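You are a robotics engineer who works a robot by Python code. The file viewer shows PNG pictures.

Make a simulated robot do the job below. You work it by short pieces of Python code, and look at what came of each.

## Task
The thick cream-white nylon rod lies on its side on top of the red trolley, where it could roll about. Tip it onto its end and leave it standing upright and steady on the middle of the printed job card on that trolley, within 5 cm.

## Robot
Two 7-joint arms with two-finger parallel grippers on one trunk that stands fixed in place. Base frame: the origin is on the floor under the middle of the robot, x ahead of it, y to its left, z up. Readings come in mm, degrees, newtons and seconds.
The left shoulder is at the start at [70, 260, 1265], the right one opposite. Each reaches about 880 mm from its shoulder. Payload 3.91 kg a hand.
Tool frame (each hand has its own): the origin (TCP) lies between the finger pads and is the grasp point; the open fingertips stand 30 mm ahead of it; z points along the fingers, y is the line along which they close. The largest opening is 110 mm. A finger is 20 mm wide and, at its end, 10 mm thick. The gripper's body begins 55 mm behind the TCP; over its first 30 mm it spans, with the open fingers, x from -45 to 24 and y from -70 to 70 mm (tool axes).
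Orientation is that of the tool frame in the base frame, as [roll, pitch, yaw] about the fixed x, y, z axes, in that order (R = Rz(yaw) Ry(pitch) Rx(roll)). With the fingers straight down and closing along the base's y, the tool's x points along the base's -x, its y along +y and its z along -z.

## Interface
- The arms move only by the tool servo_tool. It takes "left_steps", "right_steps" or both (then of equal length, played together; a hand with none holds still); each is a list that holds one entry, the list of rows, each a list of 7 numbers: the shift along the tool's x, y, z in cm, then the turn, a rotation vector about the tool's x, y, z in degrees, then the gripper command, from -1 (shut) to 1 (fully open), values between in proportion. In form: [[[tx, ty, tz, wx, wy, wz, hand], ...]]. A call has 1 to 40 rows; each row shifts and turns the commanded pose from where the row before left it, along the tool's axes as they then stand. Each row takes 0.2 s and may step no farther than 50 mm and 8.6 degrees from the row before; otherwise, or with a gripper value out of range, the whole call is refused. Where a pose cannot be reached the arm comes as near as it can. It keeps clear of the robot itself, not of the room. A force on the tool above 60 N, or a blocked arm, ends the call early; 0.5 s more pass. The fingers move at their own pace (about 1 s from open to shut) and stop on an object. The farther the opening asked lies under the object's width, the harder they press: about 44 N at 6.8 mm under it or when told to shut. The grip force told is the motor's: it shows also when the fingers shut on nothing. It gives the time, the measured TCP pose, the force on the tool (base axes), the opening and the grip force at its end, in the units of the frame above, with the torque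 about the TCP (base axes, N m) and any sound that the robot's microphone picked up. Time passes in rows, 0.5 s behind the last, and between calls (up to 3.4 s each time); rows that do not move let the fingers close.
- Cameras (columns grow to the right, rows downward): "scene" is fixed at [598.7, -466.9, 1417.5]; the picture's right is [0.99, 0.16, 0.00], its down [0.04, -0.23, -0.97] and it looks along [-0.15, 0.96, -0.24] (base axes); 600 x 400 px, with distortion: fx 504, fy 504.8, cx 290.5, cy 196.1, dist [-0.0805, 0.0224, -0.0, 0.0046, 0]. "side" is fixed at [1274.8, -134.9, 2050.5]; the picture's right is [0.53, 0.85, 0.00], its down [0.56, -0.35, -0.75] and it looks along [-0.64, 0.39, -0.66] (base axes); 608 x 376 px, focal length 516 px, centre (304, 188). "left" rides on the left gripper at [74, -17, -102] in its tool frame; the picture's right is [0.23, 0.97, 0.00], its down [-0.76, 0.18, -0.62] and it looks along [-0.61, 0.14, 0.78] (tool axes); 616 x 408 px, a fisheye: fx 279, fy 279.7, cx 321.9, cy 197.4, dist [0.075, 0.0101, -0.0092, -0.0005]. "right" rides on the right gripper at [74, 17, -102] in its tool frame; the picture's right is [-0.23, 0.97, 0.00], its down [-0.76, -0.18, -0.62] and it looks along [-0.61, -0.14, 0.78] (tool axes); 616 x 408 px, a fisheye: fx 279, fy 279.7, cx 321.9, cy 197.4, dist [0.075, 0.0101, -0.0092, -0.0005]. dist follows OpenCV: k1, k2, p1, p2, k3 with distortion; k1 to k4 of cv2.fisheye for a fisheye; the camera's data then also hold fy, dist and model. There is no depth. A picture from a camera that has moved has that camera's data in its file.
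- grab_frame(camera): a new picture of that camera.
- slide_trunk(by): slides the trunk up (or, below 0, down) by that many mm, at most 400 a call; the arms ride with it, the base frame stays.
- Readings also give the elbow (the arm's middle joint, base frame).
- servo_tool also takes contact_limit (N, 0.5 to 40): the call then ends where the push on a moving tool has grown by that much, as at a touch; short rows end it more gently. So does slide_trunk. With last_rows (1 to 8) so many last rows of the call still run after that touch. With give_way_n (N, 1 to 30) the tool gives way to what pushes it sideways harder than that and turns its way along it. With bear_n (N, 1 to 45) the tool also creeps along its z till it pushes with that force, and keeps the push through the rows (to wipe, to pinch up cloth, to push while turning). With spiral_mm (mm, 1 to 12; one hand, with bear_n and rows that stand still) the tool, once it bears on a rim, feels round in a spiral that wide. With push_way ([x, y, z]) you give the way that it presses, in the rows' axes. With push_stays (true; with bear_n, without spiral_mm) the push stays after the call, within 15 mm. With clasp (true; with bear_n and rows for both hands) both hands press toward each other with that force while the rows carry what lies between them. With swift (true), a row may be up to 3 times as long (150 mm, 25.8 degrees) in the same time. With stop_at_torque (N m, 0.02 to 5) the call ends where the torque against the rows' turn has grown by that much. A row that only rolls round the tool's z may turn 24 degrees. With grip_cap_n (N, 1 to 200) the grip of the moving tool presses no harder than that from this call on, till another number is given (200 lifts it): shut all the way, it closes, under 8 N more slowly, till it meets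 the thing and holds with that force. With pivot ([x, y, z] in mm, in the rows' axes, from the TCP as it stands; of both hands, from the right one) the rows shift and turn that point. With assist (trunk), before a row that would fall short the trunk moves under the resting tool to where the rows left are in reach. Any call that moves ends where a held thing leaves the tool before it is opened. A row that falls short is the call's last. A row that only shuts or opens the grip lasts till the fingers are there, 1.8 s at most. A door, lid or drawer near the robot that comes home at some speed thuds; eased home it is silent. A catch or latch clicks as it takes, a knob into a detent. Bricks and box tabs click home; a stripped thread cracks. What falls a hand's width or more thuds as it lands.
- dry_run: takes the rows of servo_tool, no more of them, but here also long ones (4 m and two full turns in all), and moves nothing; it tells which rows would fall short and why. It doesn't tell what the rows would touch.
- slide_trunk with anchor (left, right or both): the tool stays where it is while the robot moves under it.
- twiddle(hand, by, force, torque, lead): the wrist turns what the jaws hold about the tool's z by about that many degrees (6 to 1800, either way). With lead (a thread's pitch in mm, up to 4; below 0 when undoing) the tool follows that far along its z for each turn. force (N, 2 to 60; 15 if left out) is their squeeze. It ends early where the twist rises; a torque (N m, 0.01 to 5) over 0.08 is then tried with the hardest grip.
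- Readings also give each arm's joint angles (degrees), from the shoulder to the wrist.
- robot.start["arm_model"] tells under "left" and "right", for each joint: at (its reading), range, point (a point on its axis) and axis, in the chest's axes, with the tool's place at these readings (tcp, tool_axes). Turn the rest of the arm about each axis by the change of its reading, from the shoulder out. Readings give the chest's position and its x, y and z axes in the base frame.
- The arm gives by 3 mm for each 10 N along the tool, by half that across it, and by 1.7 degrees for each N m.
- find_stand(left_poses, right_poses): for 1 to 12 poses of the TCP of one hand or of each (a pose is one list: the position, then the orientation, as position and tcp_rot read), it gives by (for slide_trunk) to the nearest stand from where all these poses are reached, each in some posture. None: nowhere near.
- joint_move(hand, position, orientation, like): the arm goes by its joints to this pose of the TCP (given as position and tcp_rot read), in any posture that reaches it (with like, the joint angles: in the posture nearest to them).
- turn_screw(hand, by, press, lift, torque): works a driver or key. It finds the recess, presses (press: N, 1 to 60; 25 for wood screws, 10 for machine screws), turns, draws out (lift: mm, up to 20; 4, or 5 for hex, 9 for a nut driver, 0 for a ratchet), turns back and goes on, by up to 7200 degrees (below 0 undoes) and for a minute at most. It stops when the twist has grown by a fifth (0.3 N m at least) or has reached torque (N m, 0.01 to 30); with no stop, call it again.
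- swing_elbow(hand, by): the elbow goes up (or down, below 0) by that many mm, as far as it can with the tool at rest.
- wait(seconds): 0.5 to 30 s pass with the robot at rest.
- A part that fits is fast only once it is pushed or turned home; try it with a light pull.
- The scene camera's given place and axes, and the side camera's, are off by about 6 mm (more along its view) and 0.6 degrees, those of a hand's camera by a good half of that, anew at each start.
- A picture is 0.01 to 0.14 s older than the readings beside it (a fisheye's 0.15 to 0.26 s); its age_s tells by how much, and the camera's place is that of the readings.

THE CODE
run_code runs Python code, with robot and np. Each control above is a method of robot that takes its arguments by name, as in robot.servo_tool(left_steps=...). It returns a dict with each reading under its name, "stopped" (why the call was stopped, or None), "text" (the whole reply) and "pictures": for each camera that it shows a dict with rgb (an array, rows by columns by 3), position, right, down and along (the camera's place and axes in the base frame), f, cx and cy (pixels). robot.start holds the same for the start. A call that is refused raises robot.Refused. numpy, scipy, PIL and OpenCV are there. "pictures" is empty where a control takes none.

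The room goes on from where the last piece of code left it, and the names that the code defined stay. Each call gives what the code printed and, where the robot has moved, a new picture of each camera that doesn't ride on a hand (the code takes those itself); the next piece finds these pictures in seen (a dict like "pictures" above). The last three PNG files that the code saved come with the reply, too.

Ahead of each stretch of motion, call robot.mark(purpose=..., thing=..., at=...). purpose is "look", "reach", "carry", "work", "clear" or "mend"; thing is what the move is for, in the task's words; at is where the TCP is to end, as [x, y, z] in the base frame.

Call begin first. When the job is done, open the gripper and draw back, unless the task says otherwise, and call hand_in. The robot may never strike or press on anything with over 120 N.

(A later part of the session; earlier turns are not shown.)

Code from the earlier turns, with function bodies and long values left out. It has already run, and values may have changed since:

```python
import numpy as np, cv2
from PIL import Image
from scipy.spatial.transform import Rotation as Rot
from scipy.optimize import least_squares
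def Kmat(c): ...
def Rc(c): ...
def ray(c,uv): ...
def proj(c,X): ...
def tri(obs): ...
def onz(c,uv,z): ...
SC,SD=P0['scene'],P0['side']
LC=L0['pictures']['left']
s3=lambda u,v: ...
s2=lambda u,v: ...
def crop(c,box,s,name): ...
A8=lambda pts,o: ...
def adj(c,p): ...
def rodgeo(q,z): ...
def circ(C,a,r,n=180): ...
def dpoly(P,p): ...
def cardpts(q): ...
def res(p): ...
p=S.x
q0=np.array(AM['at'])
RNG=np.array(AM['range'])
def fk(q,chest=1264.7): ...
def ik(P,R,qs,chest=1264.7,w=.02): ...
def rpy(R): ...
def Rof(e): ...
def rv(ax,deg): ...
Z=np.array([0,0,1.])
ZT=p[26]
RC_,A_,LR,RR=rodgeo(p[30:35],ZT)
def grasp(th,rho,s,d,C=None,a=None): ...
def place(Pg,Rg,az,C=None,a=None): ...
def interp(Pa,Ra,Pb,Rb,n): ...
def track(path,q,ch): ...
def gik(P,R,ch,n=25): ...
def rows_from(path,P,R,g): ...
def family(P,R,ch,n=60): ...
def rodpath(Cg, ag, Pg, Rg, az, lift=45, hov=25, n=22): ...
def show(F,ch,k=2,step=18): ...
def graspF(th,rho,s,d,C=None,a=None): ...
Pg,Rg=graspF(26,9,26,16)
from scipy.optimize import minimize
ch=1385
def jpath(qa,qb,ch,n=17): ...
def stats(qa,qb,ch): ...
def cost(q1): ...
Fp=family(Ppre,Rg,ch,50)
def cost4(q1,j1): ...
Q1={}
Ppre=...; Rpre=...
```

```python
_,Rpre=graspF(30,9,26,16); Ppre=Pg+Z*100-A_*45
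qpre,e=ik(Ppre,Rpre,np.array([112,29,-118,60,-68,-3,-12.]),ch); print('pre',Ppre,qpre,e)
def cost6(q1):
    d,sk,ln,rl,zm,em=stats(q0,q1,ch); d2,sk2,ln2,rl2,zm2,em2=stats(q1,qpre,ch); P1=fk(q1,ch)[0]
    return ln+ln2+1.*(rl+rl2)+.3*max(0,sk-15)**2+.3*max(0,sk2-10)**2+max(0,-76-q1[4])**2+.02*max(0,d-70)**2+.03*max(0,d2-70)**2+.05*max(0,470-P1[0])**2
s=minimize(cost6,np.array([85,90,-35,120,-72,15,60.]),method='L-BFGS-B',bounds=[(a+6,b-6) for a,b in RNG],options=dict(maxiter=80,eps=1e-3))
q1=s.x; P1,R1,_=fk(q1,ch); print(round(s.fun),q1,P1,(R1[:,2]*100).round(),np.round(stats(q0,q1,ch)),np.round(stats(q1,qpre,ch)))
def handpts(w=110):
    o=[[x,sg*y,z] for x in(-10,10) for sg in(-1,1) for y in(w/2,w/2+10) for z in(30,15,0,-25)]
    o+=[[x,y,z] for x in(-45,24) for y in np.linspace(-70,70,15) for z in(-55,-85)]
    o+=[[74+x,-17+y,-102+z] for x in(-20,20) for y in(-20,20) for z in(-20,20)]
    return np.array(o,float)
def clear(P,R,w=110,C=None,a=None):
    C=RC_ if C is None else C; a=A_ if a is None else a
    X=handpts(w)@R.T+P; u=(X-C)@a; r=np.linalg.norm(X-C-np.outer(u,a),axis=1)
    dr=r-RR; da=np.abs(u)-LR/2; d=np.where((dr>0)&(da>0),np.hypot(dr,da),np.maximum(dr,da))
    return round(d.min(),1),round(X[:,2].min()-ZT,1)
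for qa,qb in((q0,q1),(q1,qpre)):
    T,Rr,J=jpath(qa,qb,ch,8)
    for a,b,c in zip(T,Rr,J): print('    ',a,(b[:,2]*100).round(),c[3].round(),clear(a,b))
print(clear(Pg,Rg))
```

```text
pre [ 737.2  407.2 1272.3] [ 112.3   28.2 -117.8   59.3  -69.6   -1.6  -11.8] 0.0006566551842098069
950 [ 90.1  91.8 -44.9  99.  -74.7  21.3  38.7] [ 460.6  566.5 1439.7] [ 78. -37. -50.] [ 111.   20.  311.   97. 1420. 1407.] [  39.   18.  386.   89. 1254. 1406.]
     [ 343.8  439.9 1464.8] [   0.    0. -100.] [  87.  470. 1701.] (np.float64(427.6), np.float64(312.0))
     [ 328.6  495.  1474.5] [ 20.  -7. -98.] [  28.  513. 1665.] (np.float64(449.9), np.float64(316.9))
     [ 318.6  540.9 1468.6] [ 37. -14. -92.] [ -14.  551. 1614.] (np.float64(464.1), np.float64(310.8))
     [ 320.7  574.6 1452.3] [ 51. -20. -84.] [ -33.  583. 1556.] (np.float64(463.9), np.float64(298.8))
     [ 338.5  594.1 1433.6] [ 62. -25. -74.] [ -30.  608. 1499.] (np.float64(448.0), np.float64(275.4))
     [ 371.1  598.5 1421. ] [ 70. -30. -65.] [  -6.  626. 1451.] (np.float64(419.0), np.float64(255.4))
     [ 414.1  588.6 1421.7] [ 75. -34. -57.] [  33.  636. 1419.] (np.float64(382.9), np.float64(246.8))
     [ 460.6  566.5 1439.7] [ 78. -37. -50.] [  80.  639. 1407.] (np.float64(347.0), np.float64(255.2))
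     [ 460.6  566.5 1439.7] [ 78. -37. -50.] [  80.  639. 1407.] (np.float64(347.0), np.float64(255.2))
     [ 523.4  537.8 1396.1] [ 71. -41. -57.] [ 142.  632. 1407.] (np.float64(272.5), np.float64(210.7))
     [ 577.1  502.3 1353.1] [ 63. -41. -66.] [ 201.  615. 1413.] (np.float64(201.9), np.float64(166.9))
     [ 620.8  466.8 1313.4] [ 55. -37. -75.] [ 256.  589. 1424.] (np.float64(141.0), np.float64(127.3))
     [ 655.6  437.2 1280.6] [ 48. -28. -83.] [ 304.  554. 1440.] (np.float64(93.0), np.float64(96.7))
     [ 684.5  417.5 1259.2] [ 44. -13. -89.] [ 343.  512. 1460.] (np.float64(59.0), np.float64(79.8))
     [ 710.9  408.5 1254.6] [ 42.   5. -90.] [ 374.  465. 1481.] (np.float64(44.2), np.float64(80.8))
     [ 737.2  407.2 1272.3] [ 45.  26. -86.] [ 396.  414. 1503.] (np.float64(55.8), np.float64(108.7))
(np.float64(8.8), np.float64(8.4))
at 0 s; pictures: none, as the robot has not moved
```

```python
q1=np.array([87,92,-39,120,-72,18,60.]); P1,R1,_=fk(q1,ch)
s1,s2_=stats(q0,q1,ch),stats(q1,qpre,ch); print(P1,np.round(s1),np.round(s2_))
assert s1[0]<150 and s1[1]<45 and s2_[0]<100 and s2_[1]<45
def brief(r):
    for k in ('stopped','t','left_position','left_tcp_rot','left_contact_force','left_torque','left_width','left_finger_force','left_joint angles','left_elbow','chest position'):
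        if k in r: print(k,r[k])
robot.mark(purpose='reach',thing='nylon rod',at=[float(x) for x in Ppre])
r=robot.slide_trunk(by=120); brief(r)
ch=r['chest position'][2]; P1,R1,_=fk(q1,ch)
r=robot.joint_move(hand='left',position=[float(x) for x in P1],orientation=[float(x) for x in rpy(R1)],like=[float(x) for x in q1]); print(r['text'])
qn=np.array(r['left_joint angles']); ch=r['chest position'][2]
qpre,e=ik(Ppre,Rpre,qpre,ch); print(qpre,np.round(stats(qn,qpre,ch)))
```

```text
[ 437.5  471.2 1434.7] [ 109.   27.  273.   94. 1407. 1409.] [  53.   23.  388.   89. 1250. 1406.]
stopped None
t 2.1
left_position [344.8, 440.2, 1463.8]
left_tcp_rot [-179.9, 0.0, 180.0]
left_contact_force [0.1, 0.9, -1.1]
left_torque [0.01, 0.03, 0.06]
left_width 110.1
left_finger_force 0.0
left_joint angles [2.3, 144.9, 15.5, 111.8, -77.0, 56.2, 125.6]
left_elbow [84.9, 470.8, 1699.0]
chest position [0.4, 1.4, 1384.8]
t: 5.4
left_position: [437.9, 472.3, 1434.2]
left_tcp_rot: [131.9, 36.6, 90.9]
left_contact_force: [0.0, -1.0, 0.4]
left_torque: [0.01, 0.0, -0.02]
left_width: 110.1
left_finger_force: 0.0
left_joint angles: [82.8, 91.9, -34.8, 119.9, -72.2, 18.1, 60.0]
left_elbow: [77.1, 638.8, 1410.2]
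right_position: [315.8, 28.4, 1530.6]
right_tcp_rot: [-180.0, 0.0, 180.0]
right_contact_force: [0.2, -0.5, 0.1]
right_torque: [0.01, -0.01, 0.03]
right_width: 109.7
right_finger_force: 0.1
right_joint angles: [167.4, -1.8, -110.7, 93.9, -48.7, 75.0, -158.8]
right_elbow: [165.1, -221.0, 1750.5]
trunk travel left (down, up): [-895.0, 45.0]
chest position: [0.1, 1.1, 1385.3]
chest axes: [[1.0, 0.0, -0.0002], [0.0, 1.0, -0.0002], [0.0002, 0.0002, 1.0]]
[ 112.3   28.2 -117.8   59.3  -69.6   -1.6  -11.8] [  60.   27.  395.   89. 1245. 1403.]
at 5 s; pictures: scene, side
```

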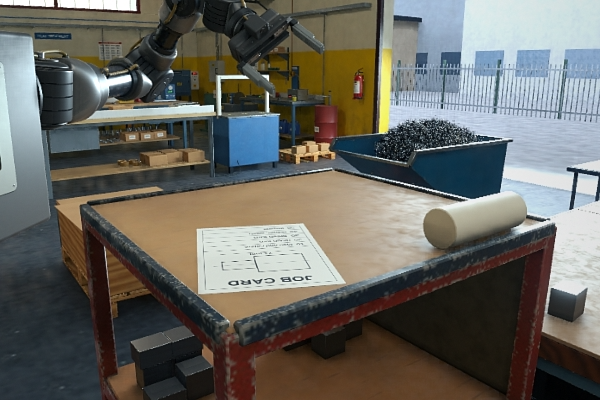

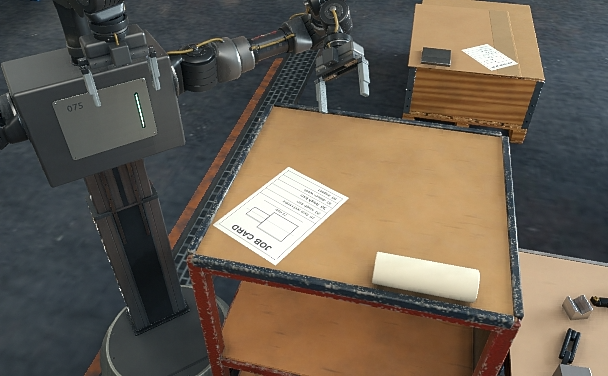

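```python
L1=robot.grab_frame(camera='left')['pictures']['left']
T,Rr,J=jpath(qn,qpre,ch,15); cl=np.array([clear(a,b) for a,b in zip(T,Rr)]); print(cl.min(0)); assert cl.min()>30
r=robot.joint_move(hand='left',position=[float(x) for x in Ppre],orientation=[float(x) for x in rpy(Rpre)],like=[float(x) for x in qpre]); brief(r); cur=r
L2=robot.grab_frame(camera='left')['pictures']['left']
def overlay(c,name,s=2,C=None,a=None,extra=None):
    C=RC_ if C is None else C; a=A_ if a is None else a
    im=cv2.resize(c['rgb'],None,fx=s,fy=s,interpolation=cv2.INTER_CUBIC).copy()
    X=np.vstack([circ(C+a*LR/2,a,RR,60),circ(C-a*LR/2,a,RR,60)]+([extra] if extra is not None else []))
    for u in proj(c,X): cv2.circle(im,tuple(int(round((v+.5)*s-.5)) for v in u),1,(255,0,0),-1)
    Image.fromarray(im).save(name)
overlay(L1,'l1.png'); overlay(L2,'l2.png',3)
```

```text
[31.  68.2]
stopped None
t 8.2
left_position [736.1, 408.0, 1271.4]
left_tcp_rot [169.5, -29.8, 50.4]
left_contact_force [0.0, 0.5, -0.1]
left_torque [-0.03, -0.02, 0.03]
left_width 110.1
left_finger_force 0.0
left_joint angles [110.9, 28.8, -113.5, 58.6, -71.9, -4.4, -13.4]
left_elbow [394.4, 414.6, 1495.7]
chest position [0.2, 1.1, 1385.1]
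at 8 s; pictures: scene, side, l1.png, l2.png
```

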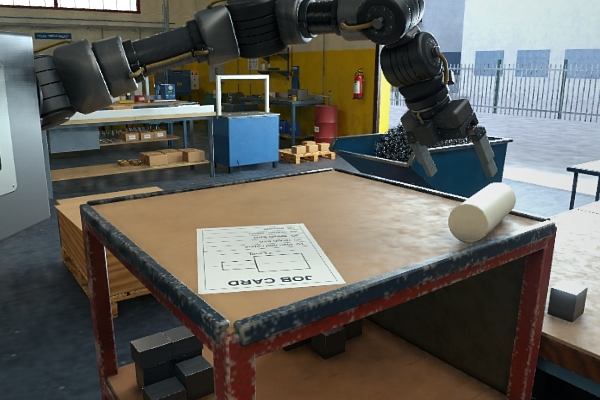

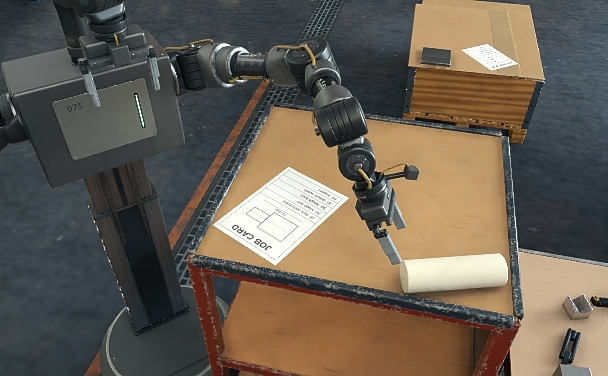

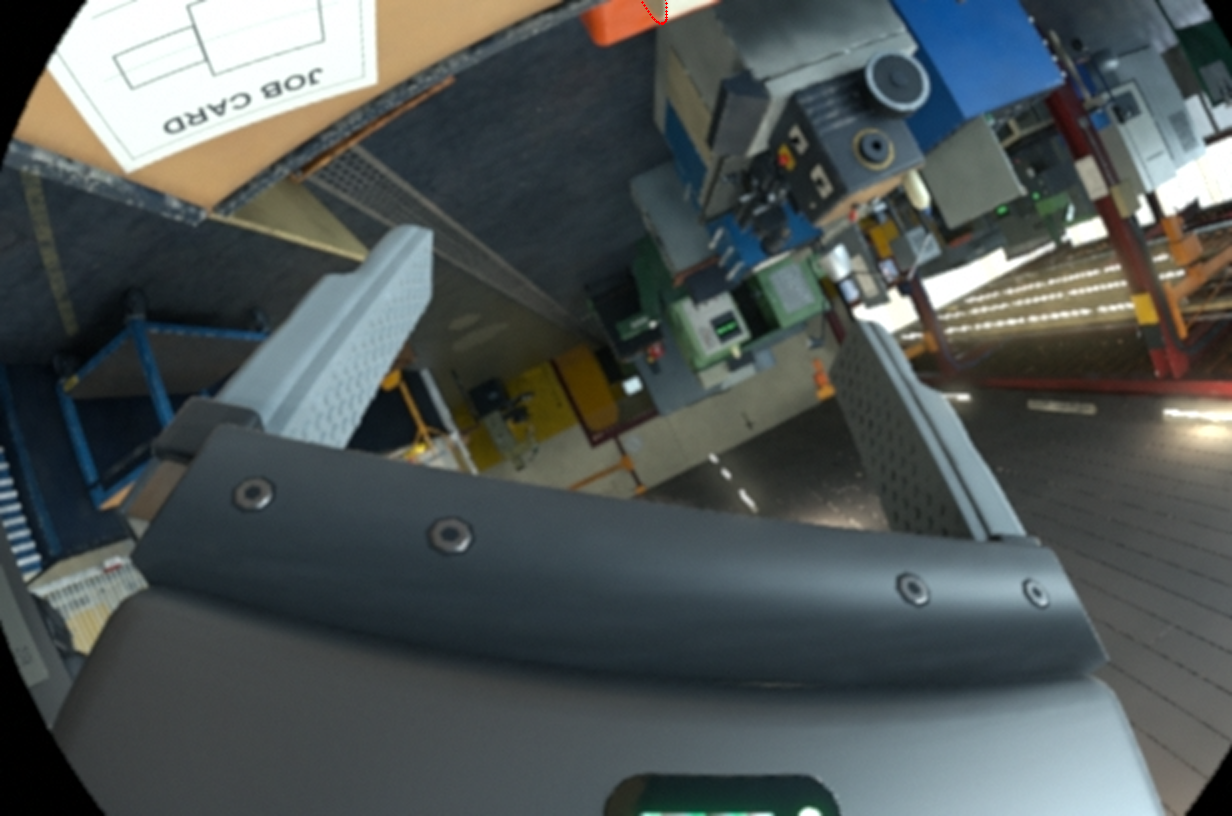

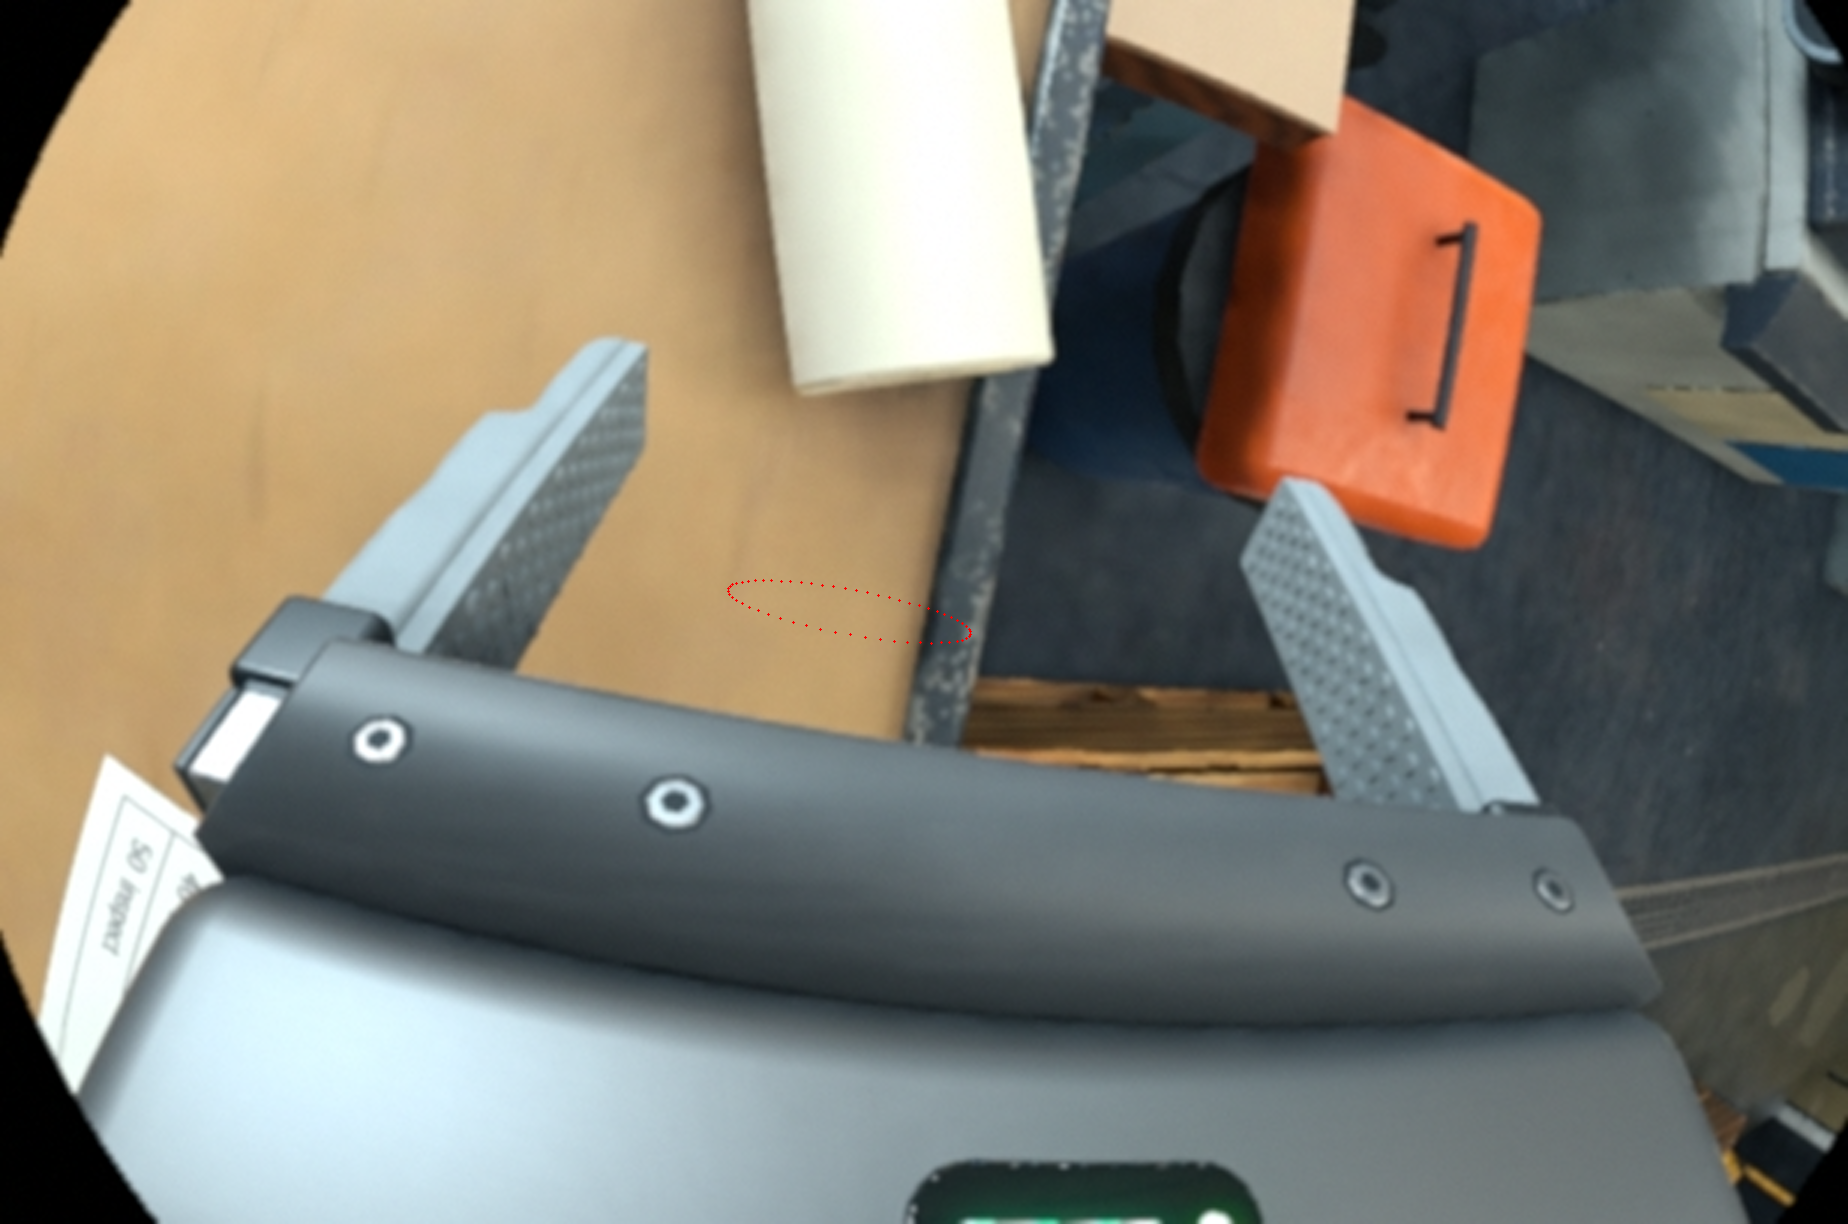

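```python
print(cur['text'])
S3=robot.grab_frame(camera='scene'); D3=robot.grab_frame(camera='side'); L3=robot.grab_frame(camera='left'); print(L3['text'],L3['taken'])
S3=S3['pictures']['scene'];D3=D3['pictures']['side'];L3=L3['pictures']['left']
crop(S3,(410,165,570,265),8,'a.png'); crop(D3,(370,225,540,325),8,'b.png')
Image.fromarray(L3['rgb']).resize((616*3,408*3),Image.BICUBIC).save('l3.png')
```

```text
t: 8.2
left_position: [736.1, 408.0, 1271.4]
left_tcp_rot: [169.5, -29.8, 50.4]
left_contact_force: [0.0, 0.5, -0.1]
left_torque: [-0.03, -0.02, 0.03]
left_width: 110.1
left_finger_force: 0.0
left_joint angles: [110.9, 28.8, -113.5, 58.6, -71.9, -4.4, -13.4]
left_elbow: [394.4, 414.6, 1495.7]
right_position: [316.0, 28.3, 1530.6]
right_tcp_rot: [-180.0, 0.0, 180.0]
right_contact_force: [0.2, 0.5, 0.4]
right_torque: [0.0, -0.04, 0.03]
right_width: 109.7
right_finger_force: 0.0
right_joint angles: [167.4, -1.8, -110.7, 93.8, -48.7, 75.0, -158.8]
right_elbow: [164.4, -218.2, 1749.1]
trunk travel left (down, up): [-895.0, 45.0]
chest position: [0.2, 1.1, 1385.1]
chest axes: [[1.0, 0.0, -0.0003], [0.0, 1.0, -0.0002], [0.0003, 0.0002, 1.0]]
taken
at 8 s; pictures: a.png, b.png, l3.png
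```

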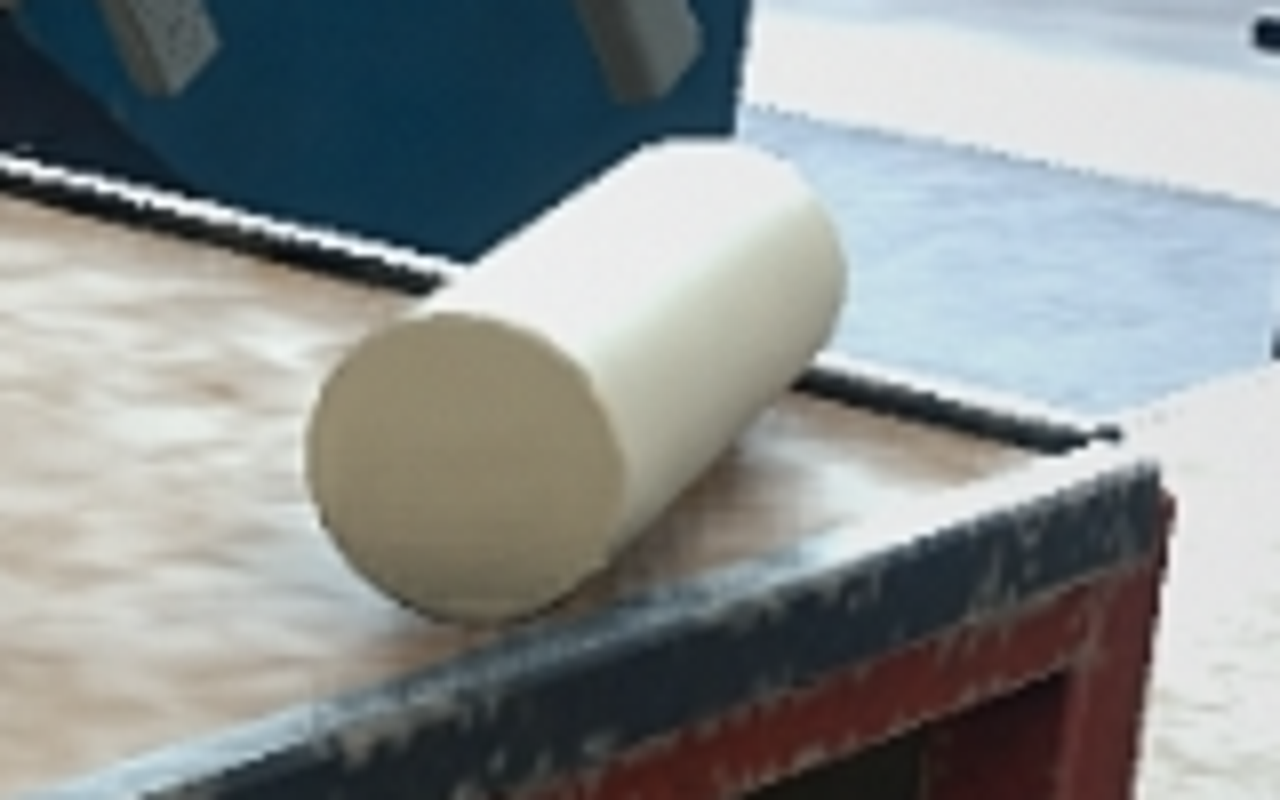

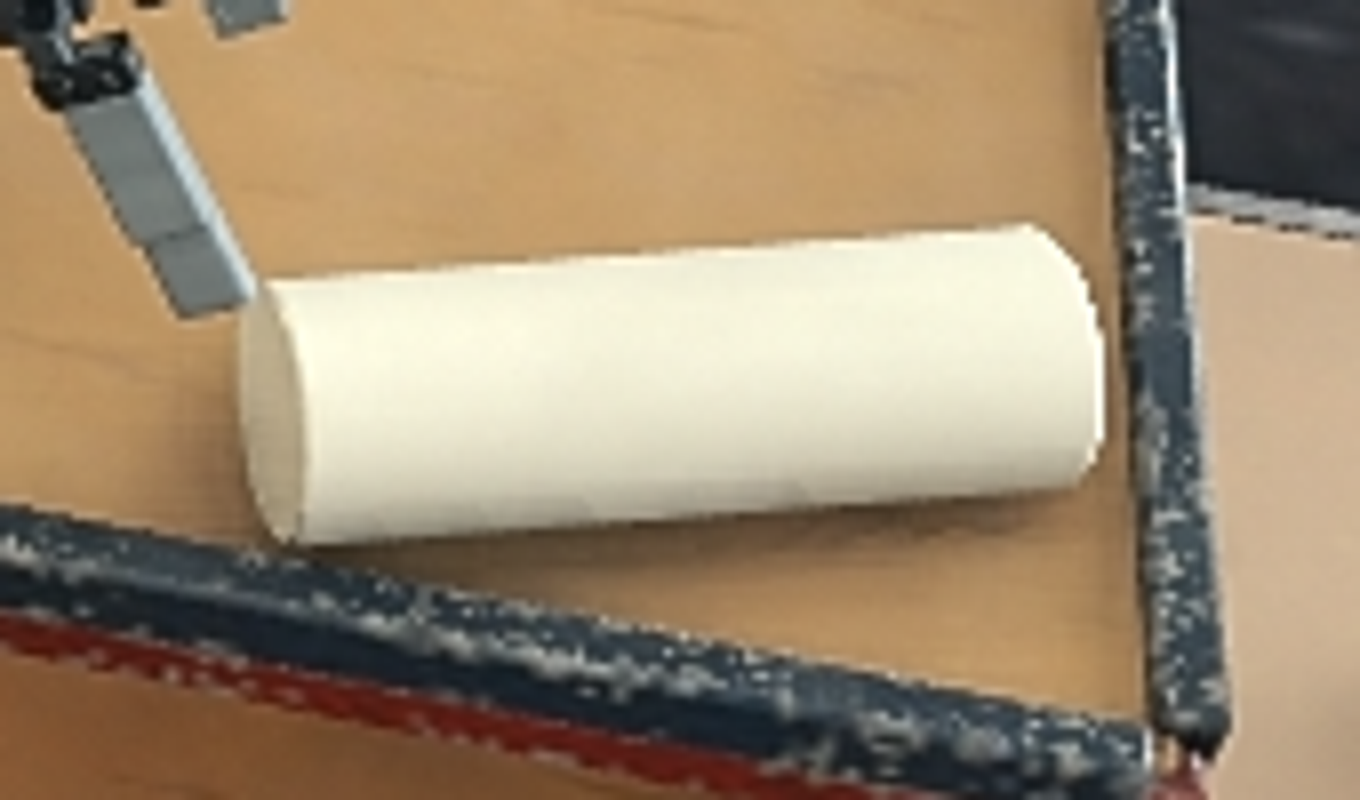

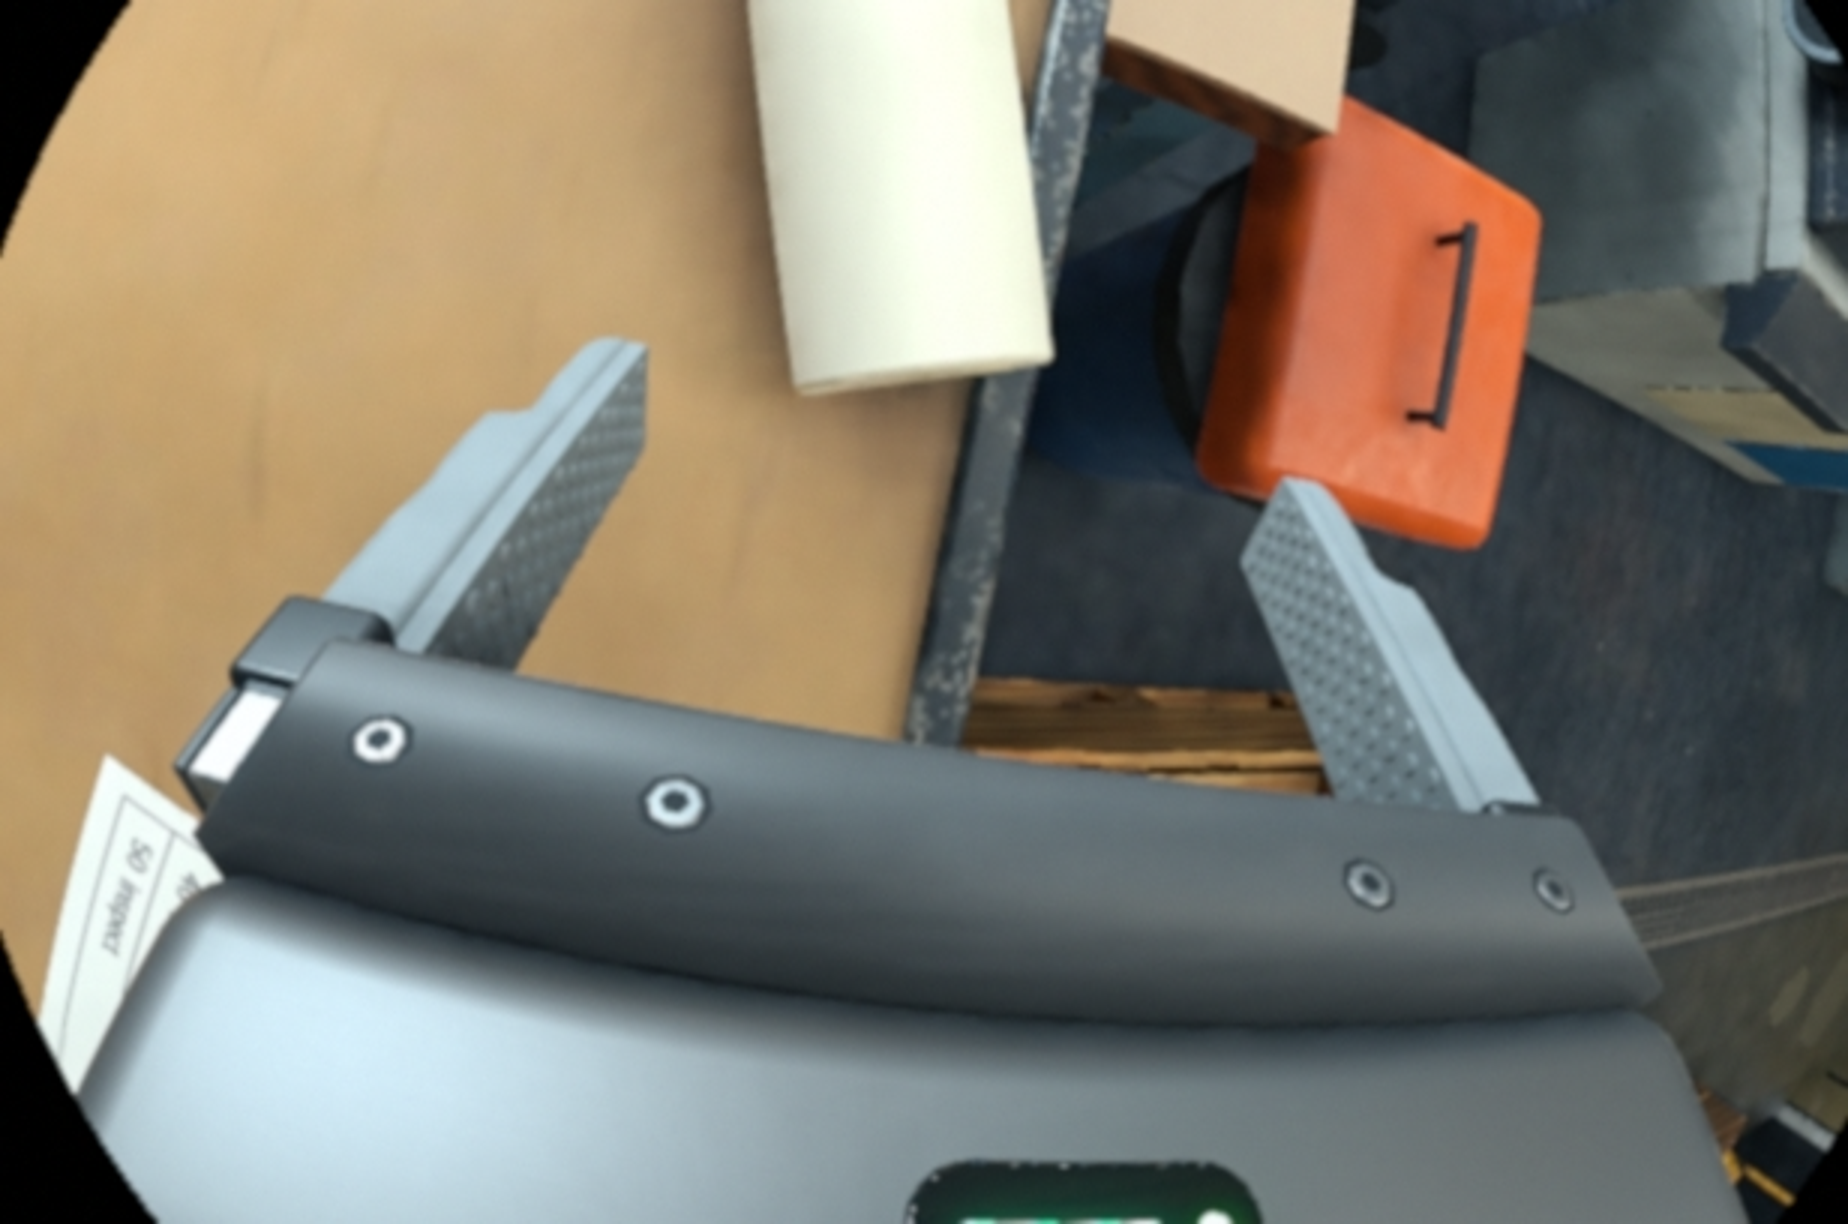

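```python
oa,ob=(410,165),(370,225); S3_=lambda pts:[s3(*u) for u in pts]
sil2={'SC':dict(near=A8([(305,460),(325,385),(375,335),(450,313),(520,327),(585,380),(622,460),(615,540),(565,595),(490,622),(420,612),(350,560),(315,505)],oa),
 side=A8([(450,283),(550,213),(640,152),(640,530),(720,453),(800,373)],oa),far=A8([(700,138),(760,148),(815,193),(845,260),(838,320)],oa)),
 'SD':dict(side=A8([(300,281),(600,257),(1000,227),(320,545),(600,527),(1050,488)],ob),near=A8([(240,370),(245,460),(275,535),(305,400),(300,500),(290,320)],ob),far=A8([(1060,245),(1090,295),(1103,380),(1097,455)],ob)),
 'L3':dict(side=S3_([(749,10),(762,150),(778,280),(792,375),(1008,10),(1025,130),(1040,250),(1052,345)]),near=S3_([(800,393),(900,386),(1000,373),(1050,362)]),far=[])}
def adjL(c,p6):
    T=Rc(c)@Rc(LC).T; return adj(c,np.r_[T@p6[:3],T@p6[3:]])
def silres(cs,sl,C,a,L,rr):
    r=[]
    for k,s in sl.items():
        c=cs[k]
        for e,sg in(('near',-1),('far',1)):
            if s[e]:
                P=proj(c,circ(C+sg*a*L/2,a,rr)); r+=[dpoly(P,np.array(u))/.6 for u in s[e]]
        for u in s['side']:
            o,d=ray(c,u); n=np.cross(d,a); n/=np.linalg.norm(n); r.append((abs((C-o)@n)-rr)/1.0)
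    return r
def res2(p):
    cs={'SC':adj(SC,p[:6]),'SD':adj(SD,p[6:12]),'L3':adjL(L3,p[12:18])}
    r=list(res(p[:35]))+silres(cs,sil2,*rodgeo(np.r_[p[35:38],p[33:35]],p[26]))
    r+=list((proj(cs['L3'],cardpts(p[24:30])['farJ'])[0]-s3(106,755))/1.)
    r+=list((proj(adjL(L1,p[12:18]),cardpts(p[24:30])['D'])[0]-s2(130,172))/1.)+list((proj(adjL(L1,p[12:18]),cardpts(p[24:30])['J'])[0]-s2(377,83))/1.)
    return np.array(r)
S=least_squares(res2,np.r_[p,815,515,60]); p2=S.x
print(p2[:24].reshape(4,6)); print(p2[24:30],p2[30:35],p2[35:],S.cost,len(S.fun)); print(S.fun[104:])
ZT=p2[26]; RC_,A_,LR,RR=rodgeo(np.r_[p2[35:38],p2[33:35]],ZT); CARD=p2[24:27].copy()
CS={'SC':adj(SC,p2[:6]),'SD':adj(SD,p2[6:12])}
Lc=adjL(L3,p2[12:18]); overlay(Lc,'l3.png',2)
# rim: triangulate inner top edge / outer edge seen by the hand camera
for z in (ZT,ZT+8):
    print([onz(Lc,s3(*u),z) for u in ((1052,5),(975,400),(910,730),(1108,5),(1030,400),(965,730))])
    print([onz(CS['SD'],u,z) for u in A8([(0,503),(600,620),(1140,725),(1110,20),(1148,700)],ob)])
for th,rho,s in ((26,9,26),(26,15,35),(30,15,45),(35,15,55),(40,10,60),(45,10,65),(45,15,65),(50,10,70)):
    P_,R_=graspF(th,rho,s,16); W=P_-190*R_[:,2]
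    print(th,rho,s,round(np.hypot(W[0]-70,W[1]-260)),W[2].round(),clear(P_,R_))
```

```text
[[ 0.1  5.1  0.7 -0.2 -0.3  0.2]
 [-0.5  0.7  2.3 -0.1 -0.1  0.6]
 [ 3.9  1.9 -4.2  0.  -0.1 -0. ]
 [-0.2  0.3 -0.4 -0.1  0.1  0.1]]
[ 420.8  314.4 1123.2   20.1  209.1  296. ] [793.6 461.8  45.2 218.4  35.4] [818.  521.4  64.1] 30.096421652345747 162
[ 0.1  0.4  0.4  0.1  0.   0.8  0.7  0.   0.8  0.5  0.4  1.   0.4  0.3  0.8  0.   0.   0.1 -0.4 -0.  -0.1  0.   0.2 -0.1  0.2  0.7  0.2  0.3  1.3  0.8  0.3
  0.2  0.6  0.  -0.1  0.6  1.   0.6  1.5  0.2  0.3  0.4  0.3  0.4  0.3  0.8  0.7  0.3  0.1  0.4  0.4  0.7 -0.1 -0.2 -0.8  1.1  0.1 -0.4]
[array([ 887. ,  507.2, 1123.2]), array([ 788.5,  405.9, 1123.2]), array([ 709.5,  326.1, 1123.2]), array([ 906.8,  499.1, 1123.2]), array([ 804.5,  395.8, 1123.2]), array([ 724.8,  314. , 1123.2])]
[array([ 735.6,  360. , 1123.2]), array([ 851.8,  475.9, 1123.2]), array([ 951.3,  575.2, 1123.2]), array([ 764.2,  768.9, 1123.2]), array([ 946.8,  583.1, 1123.2])]
[array([ 882. ,  505.2, 1131.2]), array([ 786.5,  406.9, 1131.2]), array([ 709.8,  329.5, 1131.2]), array([ 901.1,  497.2, 1131.2]), array([ 802. ,  397.1, 1131.2]), array([ 724.6,  317.8, 1131.2])]
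[array([ 740.3,  355.8, 1131.2]), array([ 855.4,  470.6, 1131.2]), array([ 954. ,  569.1, 1131.2]), array([ 768.6,  761.1, 1131.2]), array([ 949.7,  577. , 1131.2])]
26 9 26 692 1341.0 (np.float64(8.7), np.float64(8.5))
26 15 35 672 1337.0 (np.float64(8.7), np.float64(2.2))
30 15 45 659 1331.0 (np.float64(10.9), np.float64(2.0))
35 15 55 645 1322.0 (np.float64(19.8), np.float64(1.9))
40 10 60 647 1314.0 (np.float64(19.8), np.float64(7.2))
45 10 65 639 1302.0 (np.float64(19.7), np.float64(7.4))
45 15 65 628 1299.0 (np.float64(19.7), np.float64(2.2))
50 10 70 631 1289.0 (np.float64(19.6), np.float64(7.7))
at 8 s; pictures: l3.png
```

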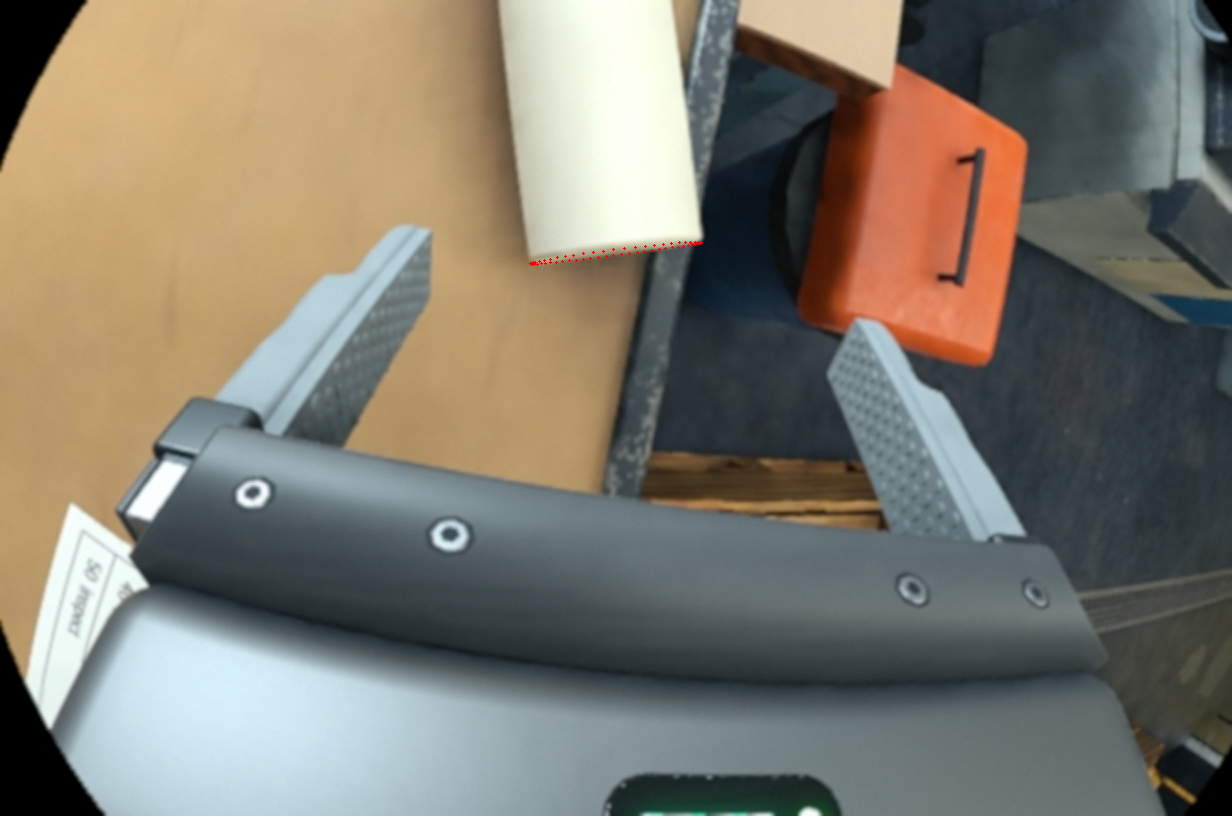

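```python
def handpts(w=110):
    o=[[x,sg*y,z] for x in(-10,0,10) for sg in(-1,1) for y in(w/2,w/2+10) for z in np.arange(30,-56,-8.5)]
    o+=[[x,sg*(w/2+19),z] for x in(-10,10) for sg in(-1,1) for z in(5,-20)]
    o+=[[x,y,z] for x in np.linspace(-45,24,24) for y in np.linspace(-70,70,29) for z in(-55,-85)]
    o+=[[74+x,-17+y,-102+z] for x in(-20,20) for y in(-20,20) for z in(-20,20)]
    return np.array(o,float)
Pc=np.array(cur['left_position']); Rcur=Rof(cur['left_tcp_rot']); qc=np.array(cur['left_joint angles']); ch=cur['chest position'][2]
print('fk err',fk(qc,ch)[0]-Pc)
for th,rho,s,d in ((36,12,46,15),(38,12,50,15),(42,12,50,16),(45,12,50,16),(42,12,55,15),(45,12,55,14),(50,12,52,16),(50,12,55,14),(55,12,52,15),(45,10,62,12)):
    P_,R_=graspF(th,rho,s,d); W=P_-190*R_[:,2]
    path=interp(Pc,Rcur,P_-60*R_[:,2]+Z*10,R_,6)+interp(P_-60*R_[:,2]+Z*10,R_,P_,R_,4)
    o=track(path,qc,ch)
    print((th,rho,s,d),round(np.hypot(W[0]-70,W[1]-260)),W[2].round(),[float(x) for x in clear(P_,R_,94)],o[-1][0].round(),round(o[-1][1],1),robot.dry_run(left_steps=[rows_from(path,Pc,Rcur,.7)])['text'][:170])
```

```text
fk err [ 0.7 -1.3  1.5]
(36, 12, 46, 15) 657 1321.0 [4.2, 5.9] [  93.   11. -142.   15.  -56.   16.   -1.] 0.1 every row is in reach
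(38, 12, 50, 15) 651 1317.0 [5.7, 5.9] [  93.   13. -127.   17.  -60.    1.   -9.] 0.0 every row is in reach
(42, 12, 50, 16) 646 1308.0 [5.1, 6.8] [  94.   15. -122.   25.  -61.  -10.   -7.] 0.0 every row is in reach
(45, 12, 50, 16) 643 1301.0 [4.3, 6.9] [  94.   16. -122.   28.  -61.  -14.   -4.] 0.0 every row is in reach
(42, 12, 55, 15) 644 1308.0 [7.6, 6.1] [  94.   16. -122.   27.  -61.  -11.   -5.] 0.0 every row is in reach
(45, 12, 55, 14) 641 1300.0 [5.8, 5.5] [  94.   16. -122.   29.  -61.  -15.   -3.] 0.0 every row is in reach
(50, 12, 52, 16) 637 1288.0 [4.5, 7.2] [  94.   16. -123.   32.  -61.  -20.   -0.] 0.0 every row is in reach
(50, 12, 55, 14) 637 1287.0 [4.9, 6.0] [  94.   16. -123.   32.  -61.  -21.    0.] 0.0 every row is in reach
(55, 12, 52, 15) 634 1274.0 [3.0, 7.1] [  93.   14. -125.   32.  -61.  -25.    3.] 0.0 every row is in reach
(45, 10, 62, 12) 642 1299.0 [8.6, 6.0] [  93.   14. -123.   26.  -62.  -13.   -5.] 0.0 every row is in reach
at 8 s; pictures: scene, side
```

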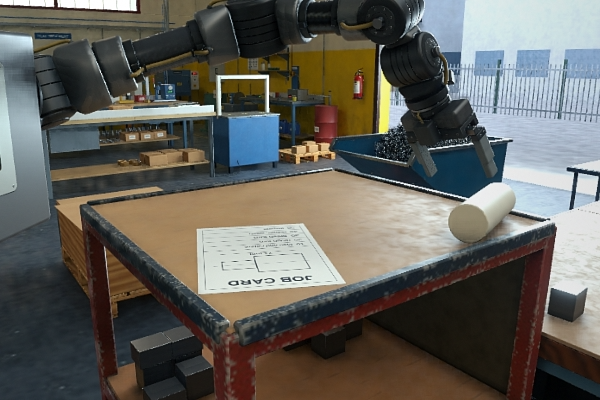

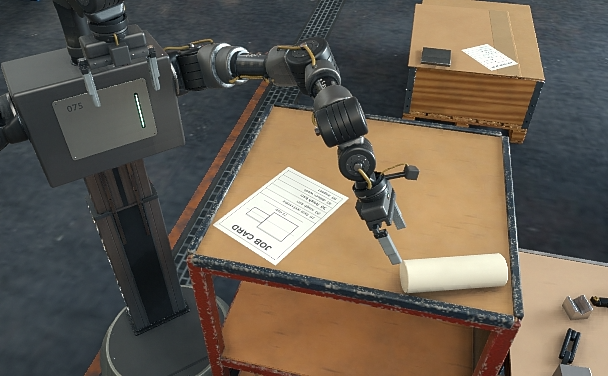

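```python
Pg,Rg=graspF(42,12,51,16)
def sm(t): t=np.clip(t,0,1); return t*t*(3-2*t)
def slerp(Ra,Rb,t): return Rot.from_rotvec(Rot.from_matrix(Rb@Ra.T).as_rotvec()*t).as_matrix()@Ra
def bez(B,t):
    B=[np.array(b,float) for b in B]
    while len(B)>1: B=[a+(b-a)*t for a,b in zip(B[:-1],B[1:])]
    return B[0]
n=14; app=[]
for i in range(1,n+1):
    t=sm(i/n)*.5+.5*(1-(1-i/n)**2)
    app.append((bez([Pc,Pg-75*Rg[:,2]+Z*5,Pg-50*Rg[:,2],Pg],t),slerp(Rcur,Rg,sm(i/7))))
gs=[1-(1-.71)*min(1,(i+1)/5) for i in range(n)]
for (a,b),g in zip(app,gs): print(a,[float(x) for x in clear(a,b,55*(g+1))])
oa_=track(app,qc,ch); qg=oa_[-1][0]; print(qg,max(x[1] for x in oa_))
def tippath(Pg,Rg,az,hov=22,n=32,C0=None,a0=None):
    C0=RC_ if C0 is None else C0; a0=A_ if a0 is None else a0
    nrm=np.cross(Z,a0); T=rv(nrm,90); z=T@Rg[:,2]; psi=(az-np.degrees(np.arctan2(z[1],z[0]))+180)%360-180
    Pp,_=place(Pg,Rg,az,C0,a0); off=Rg.T@(C0-Pg); out=[]
    for i in range(1,n+1):
        u=i/n; t=sm(u)
        tip=90*sm(u/.85)**.8; R=rv(Z,psi*sm(u/.95))@rv(nrm,tip)@Rg
        gap=12*sm(u/.15)+(hov-12)*sm((u-.4)/.4)+12*np.sin(np.pi*sm((u-.45)/.55))
        zc=ZT+gap+LR/2*np.sin(np.radians(tip))+RR*np.cos(np.radians(tip))
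        P=bez([Pg,Pg+[-70,-10,0],Pp+[130,40,0],Pp],t); P[2]=zc-(R@off)[2]
        out.append((P,R))
    return out,psi
for az in (-90,-75,-60):
    pa,psi=tippath(Pg,Rg,az); o=track(pa,qg,ch); Q=np.array([x[0] for x in o])
    print(az,round(psi),'err',round(max(x[1] for x in o),1),'elb',round(min(x[2][2] for x in o)),o[-1][0],np.minimum(Q-RNG[:,0],RNG[:,1]-Q).min(0).round())
    print(robot.dry_run(left_steps=[rows_from([app[6],app[-1]]+pa,Pc,Rcur,.7)])['text'][:250])
for (a,b),x in zip(pa[::2],o[::2]): print(a,(b[:,2]*100).round(),x[0].round(),round(x[1],1))
```

```text
[ 740.6  412.2 1262.2] [56.5, 98.4]
[ 745.2  416.7 1252.7] [47.9, 89.1]
[ 749.9  421.5 1243.1] [39.7, 79.8]
[ 754.5  426.3 1233.7] [31.4, 70.5]
[ 759.1  431.3 1224.5] [24.7, 61.4]
[ 763.6  436.4 1215.7] [19.7, 52.4]
[ 768.   441.6 1207.2] [15.7, 43.8]
[ 772.3  446.7 1199.2] [13.1, 35.7]
[ 776.5  451.8 1191.6] [11.8, 28.2]
[ 780.3  456.5 1184.8] [11.6, 21.4]
[ 783.7  460.7 1178.9] [11.6, 15.5]
[ 786.4  464.  1174.3] [11.4, 10.9]
[ 788.2  466.2 1171.3] [7.4, 7.9]
[ 788.8  467.  1170.2] [5.9, 6.8]
[  93.8   15.4 -121.4   25.3  -60.9  -10.4   -6.5] 0.003092334076094094
-90 14 err 4.3 elb 1396 [112.5  75.2 -92.4 116.  -63.1  46.   61.4] [ 49.  34.   0.  13.   0.  55. 111.]
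left hand would fall short: row 16, 17, 18, 19, 20, 21, 22, 23, 24, 25, 26, 27, 28, 29, 30, 31, 32, 33, 34 (row 16: joint 4, 6 at its end (1 is at the shoulder); short by 17.0 mm and 4.0 degrees; another posture of the arm reaches the last pose; with
-75 29 err 4.8 elb 1396 [113.2  80.9 -90.8 124.6 -57.4  35.   78.7] [50. 34.  0. 13.  2. 59. 93.]
left hand would fall short: row 16, 17, 18, 19, 20, 21, 22, 23, 24, 25, 26, 27, 28, 29, 30, 31, 32, 33, 34 (row 16: joint 4, 5, 6 at its end (1 is at the shoulder); short by 18.0 mm and 4.0 degrees; another posture of the arm reaches the last pose; w
-60 44 err 5.7 elb 1396 [115.7  84.4 -90.6 133.1 -55.8  22.7  95.1] [51. 33.  0. 11.  3. 60. 77.]
left hand would fall short: row 16, 17, 18, 19, 20, 21, 22, 23, 24, 25, 26, 27, 28, 29, 30, 31, 32, 33, 34 (row 16: joint 4, 5, 6 at its end (1 is at the shoulder); short by 20.0 mm and 5.0 degrees; another posture of the arm reaches the last pose; w
[ 788.2  466.9 1174.8] [ 42.  52. -74.] [  94.   15. -121.   24.  -62.   -9.   -7.] 0.0
[ 783.4  466.1 1196. ] [ 39.  47. -79.] [  95.   11. -130.   15.  -64.    7.   -7.] 0.1
[ 773.7  464.  1219.4] [ 33.  39. -86.] [  99.   10. -147.   17.  -62.   28.    2.] 0.7
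[ 758.6  459.8 1241. ] [ 27.  29. -92.] [ 103.   12. -147.   20.  -65.   35.    4.] 4.3
[ 737.8  453.  1261.9] [ 21.  16. -97.] [ 107.   14. -147.   23.  -68.   43.    6.] 5.7
[ 711.1  443.1 1280.4] [ 16.   2. -99.] [ 111.   17. -147.   27.  -71.   51.    8.] 3.1
[ 679.3  430.3 1295. ] [ 14. -13. -98.] [ 115.   23. -137.   34.  -79.   49.   10.] 0.0
[ 643.4  415.2 1305.9] [ 13. -27. -95.] [ 118.   35. -121.   52.  -81.   40.   22.] 0.0
[ 604.9  398.8 1315.4] [ 15. -40. -90.] [ 119.   47. -110.   70.  -79.   36.   37.] 0.0
[ 565.9  382.2 1323.3] [ 19. -50. -84.] [ 118.   57. -102.   85.  -75.   34.   52.] 0.0
[ 528.3  366.5 1328.7] [ 24. -58. -78.] [117.  65. -96.  99. -70.  33.  66.] 0.0
[ 493.9  352.7 1330.3] [ 28. -63. -73.] [116.  72. -93. 110. -64.  31.  77.] 0.0
[ 464.4  341.6 1327.8] [ 33. -65. -69.] [115.  78. -92. 120. -59.  28.  85.] 0.0
[ 441.   333.3 1323.1] [ 35. -65. -67.] [115.  81. -91. 126. -56.  25.  90.] 0.0
[ 424.6  327.8 1319. ] [ 37. -65. -67.] [116.  83. -91. 131. -56.  23.  94.] 0.0
[ 416.   325.1 1316.5] [ 37. -64. -67.] [116.  84. -91. 133. -56.  23.  95.] 0.0
at 8 s; pictures: scene, side
```

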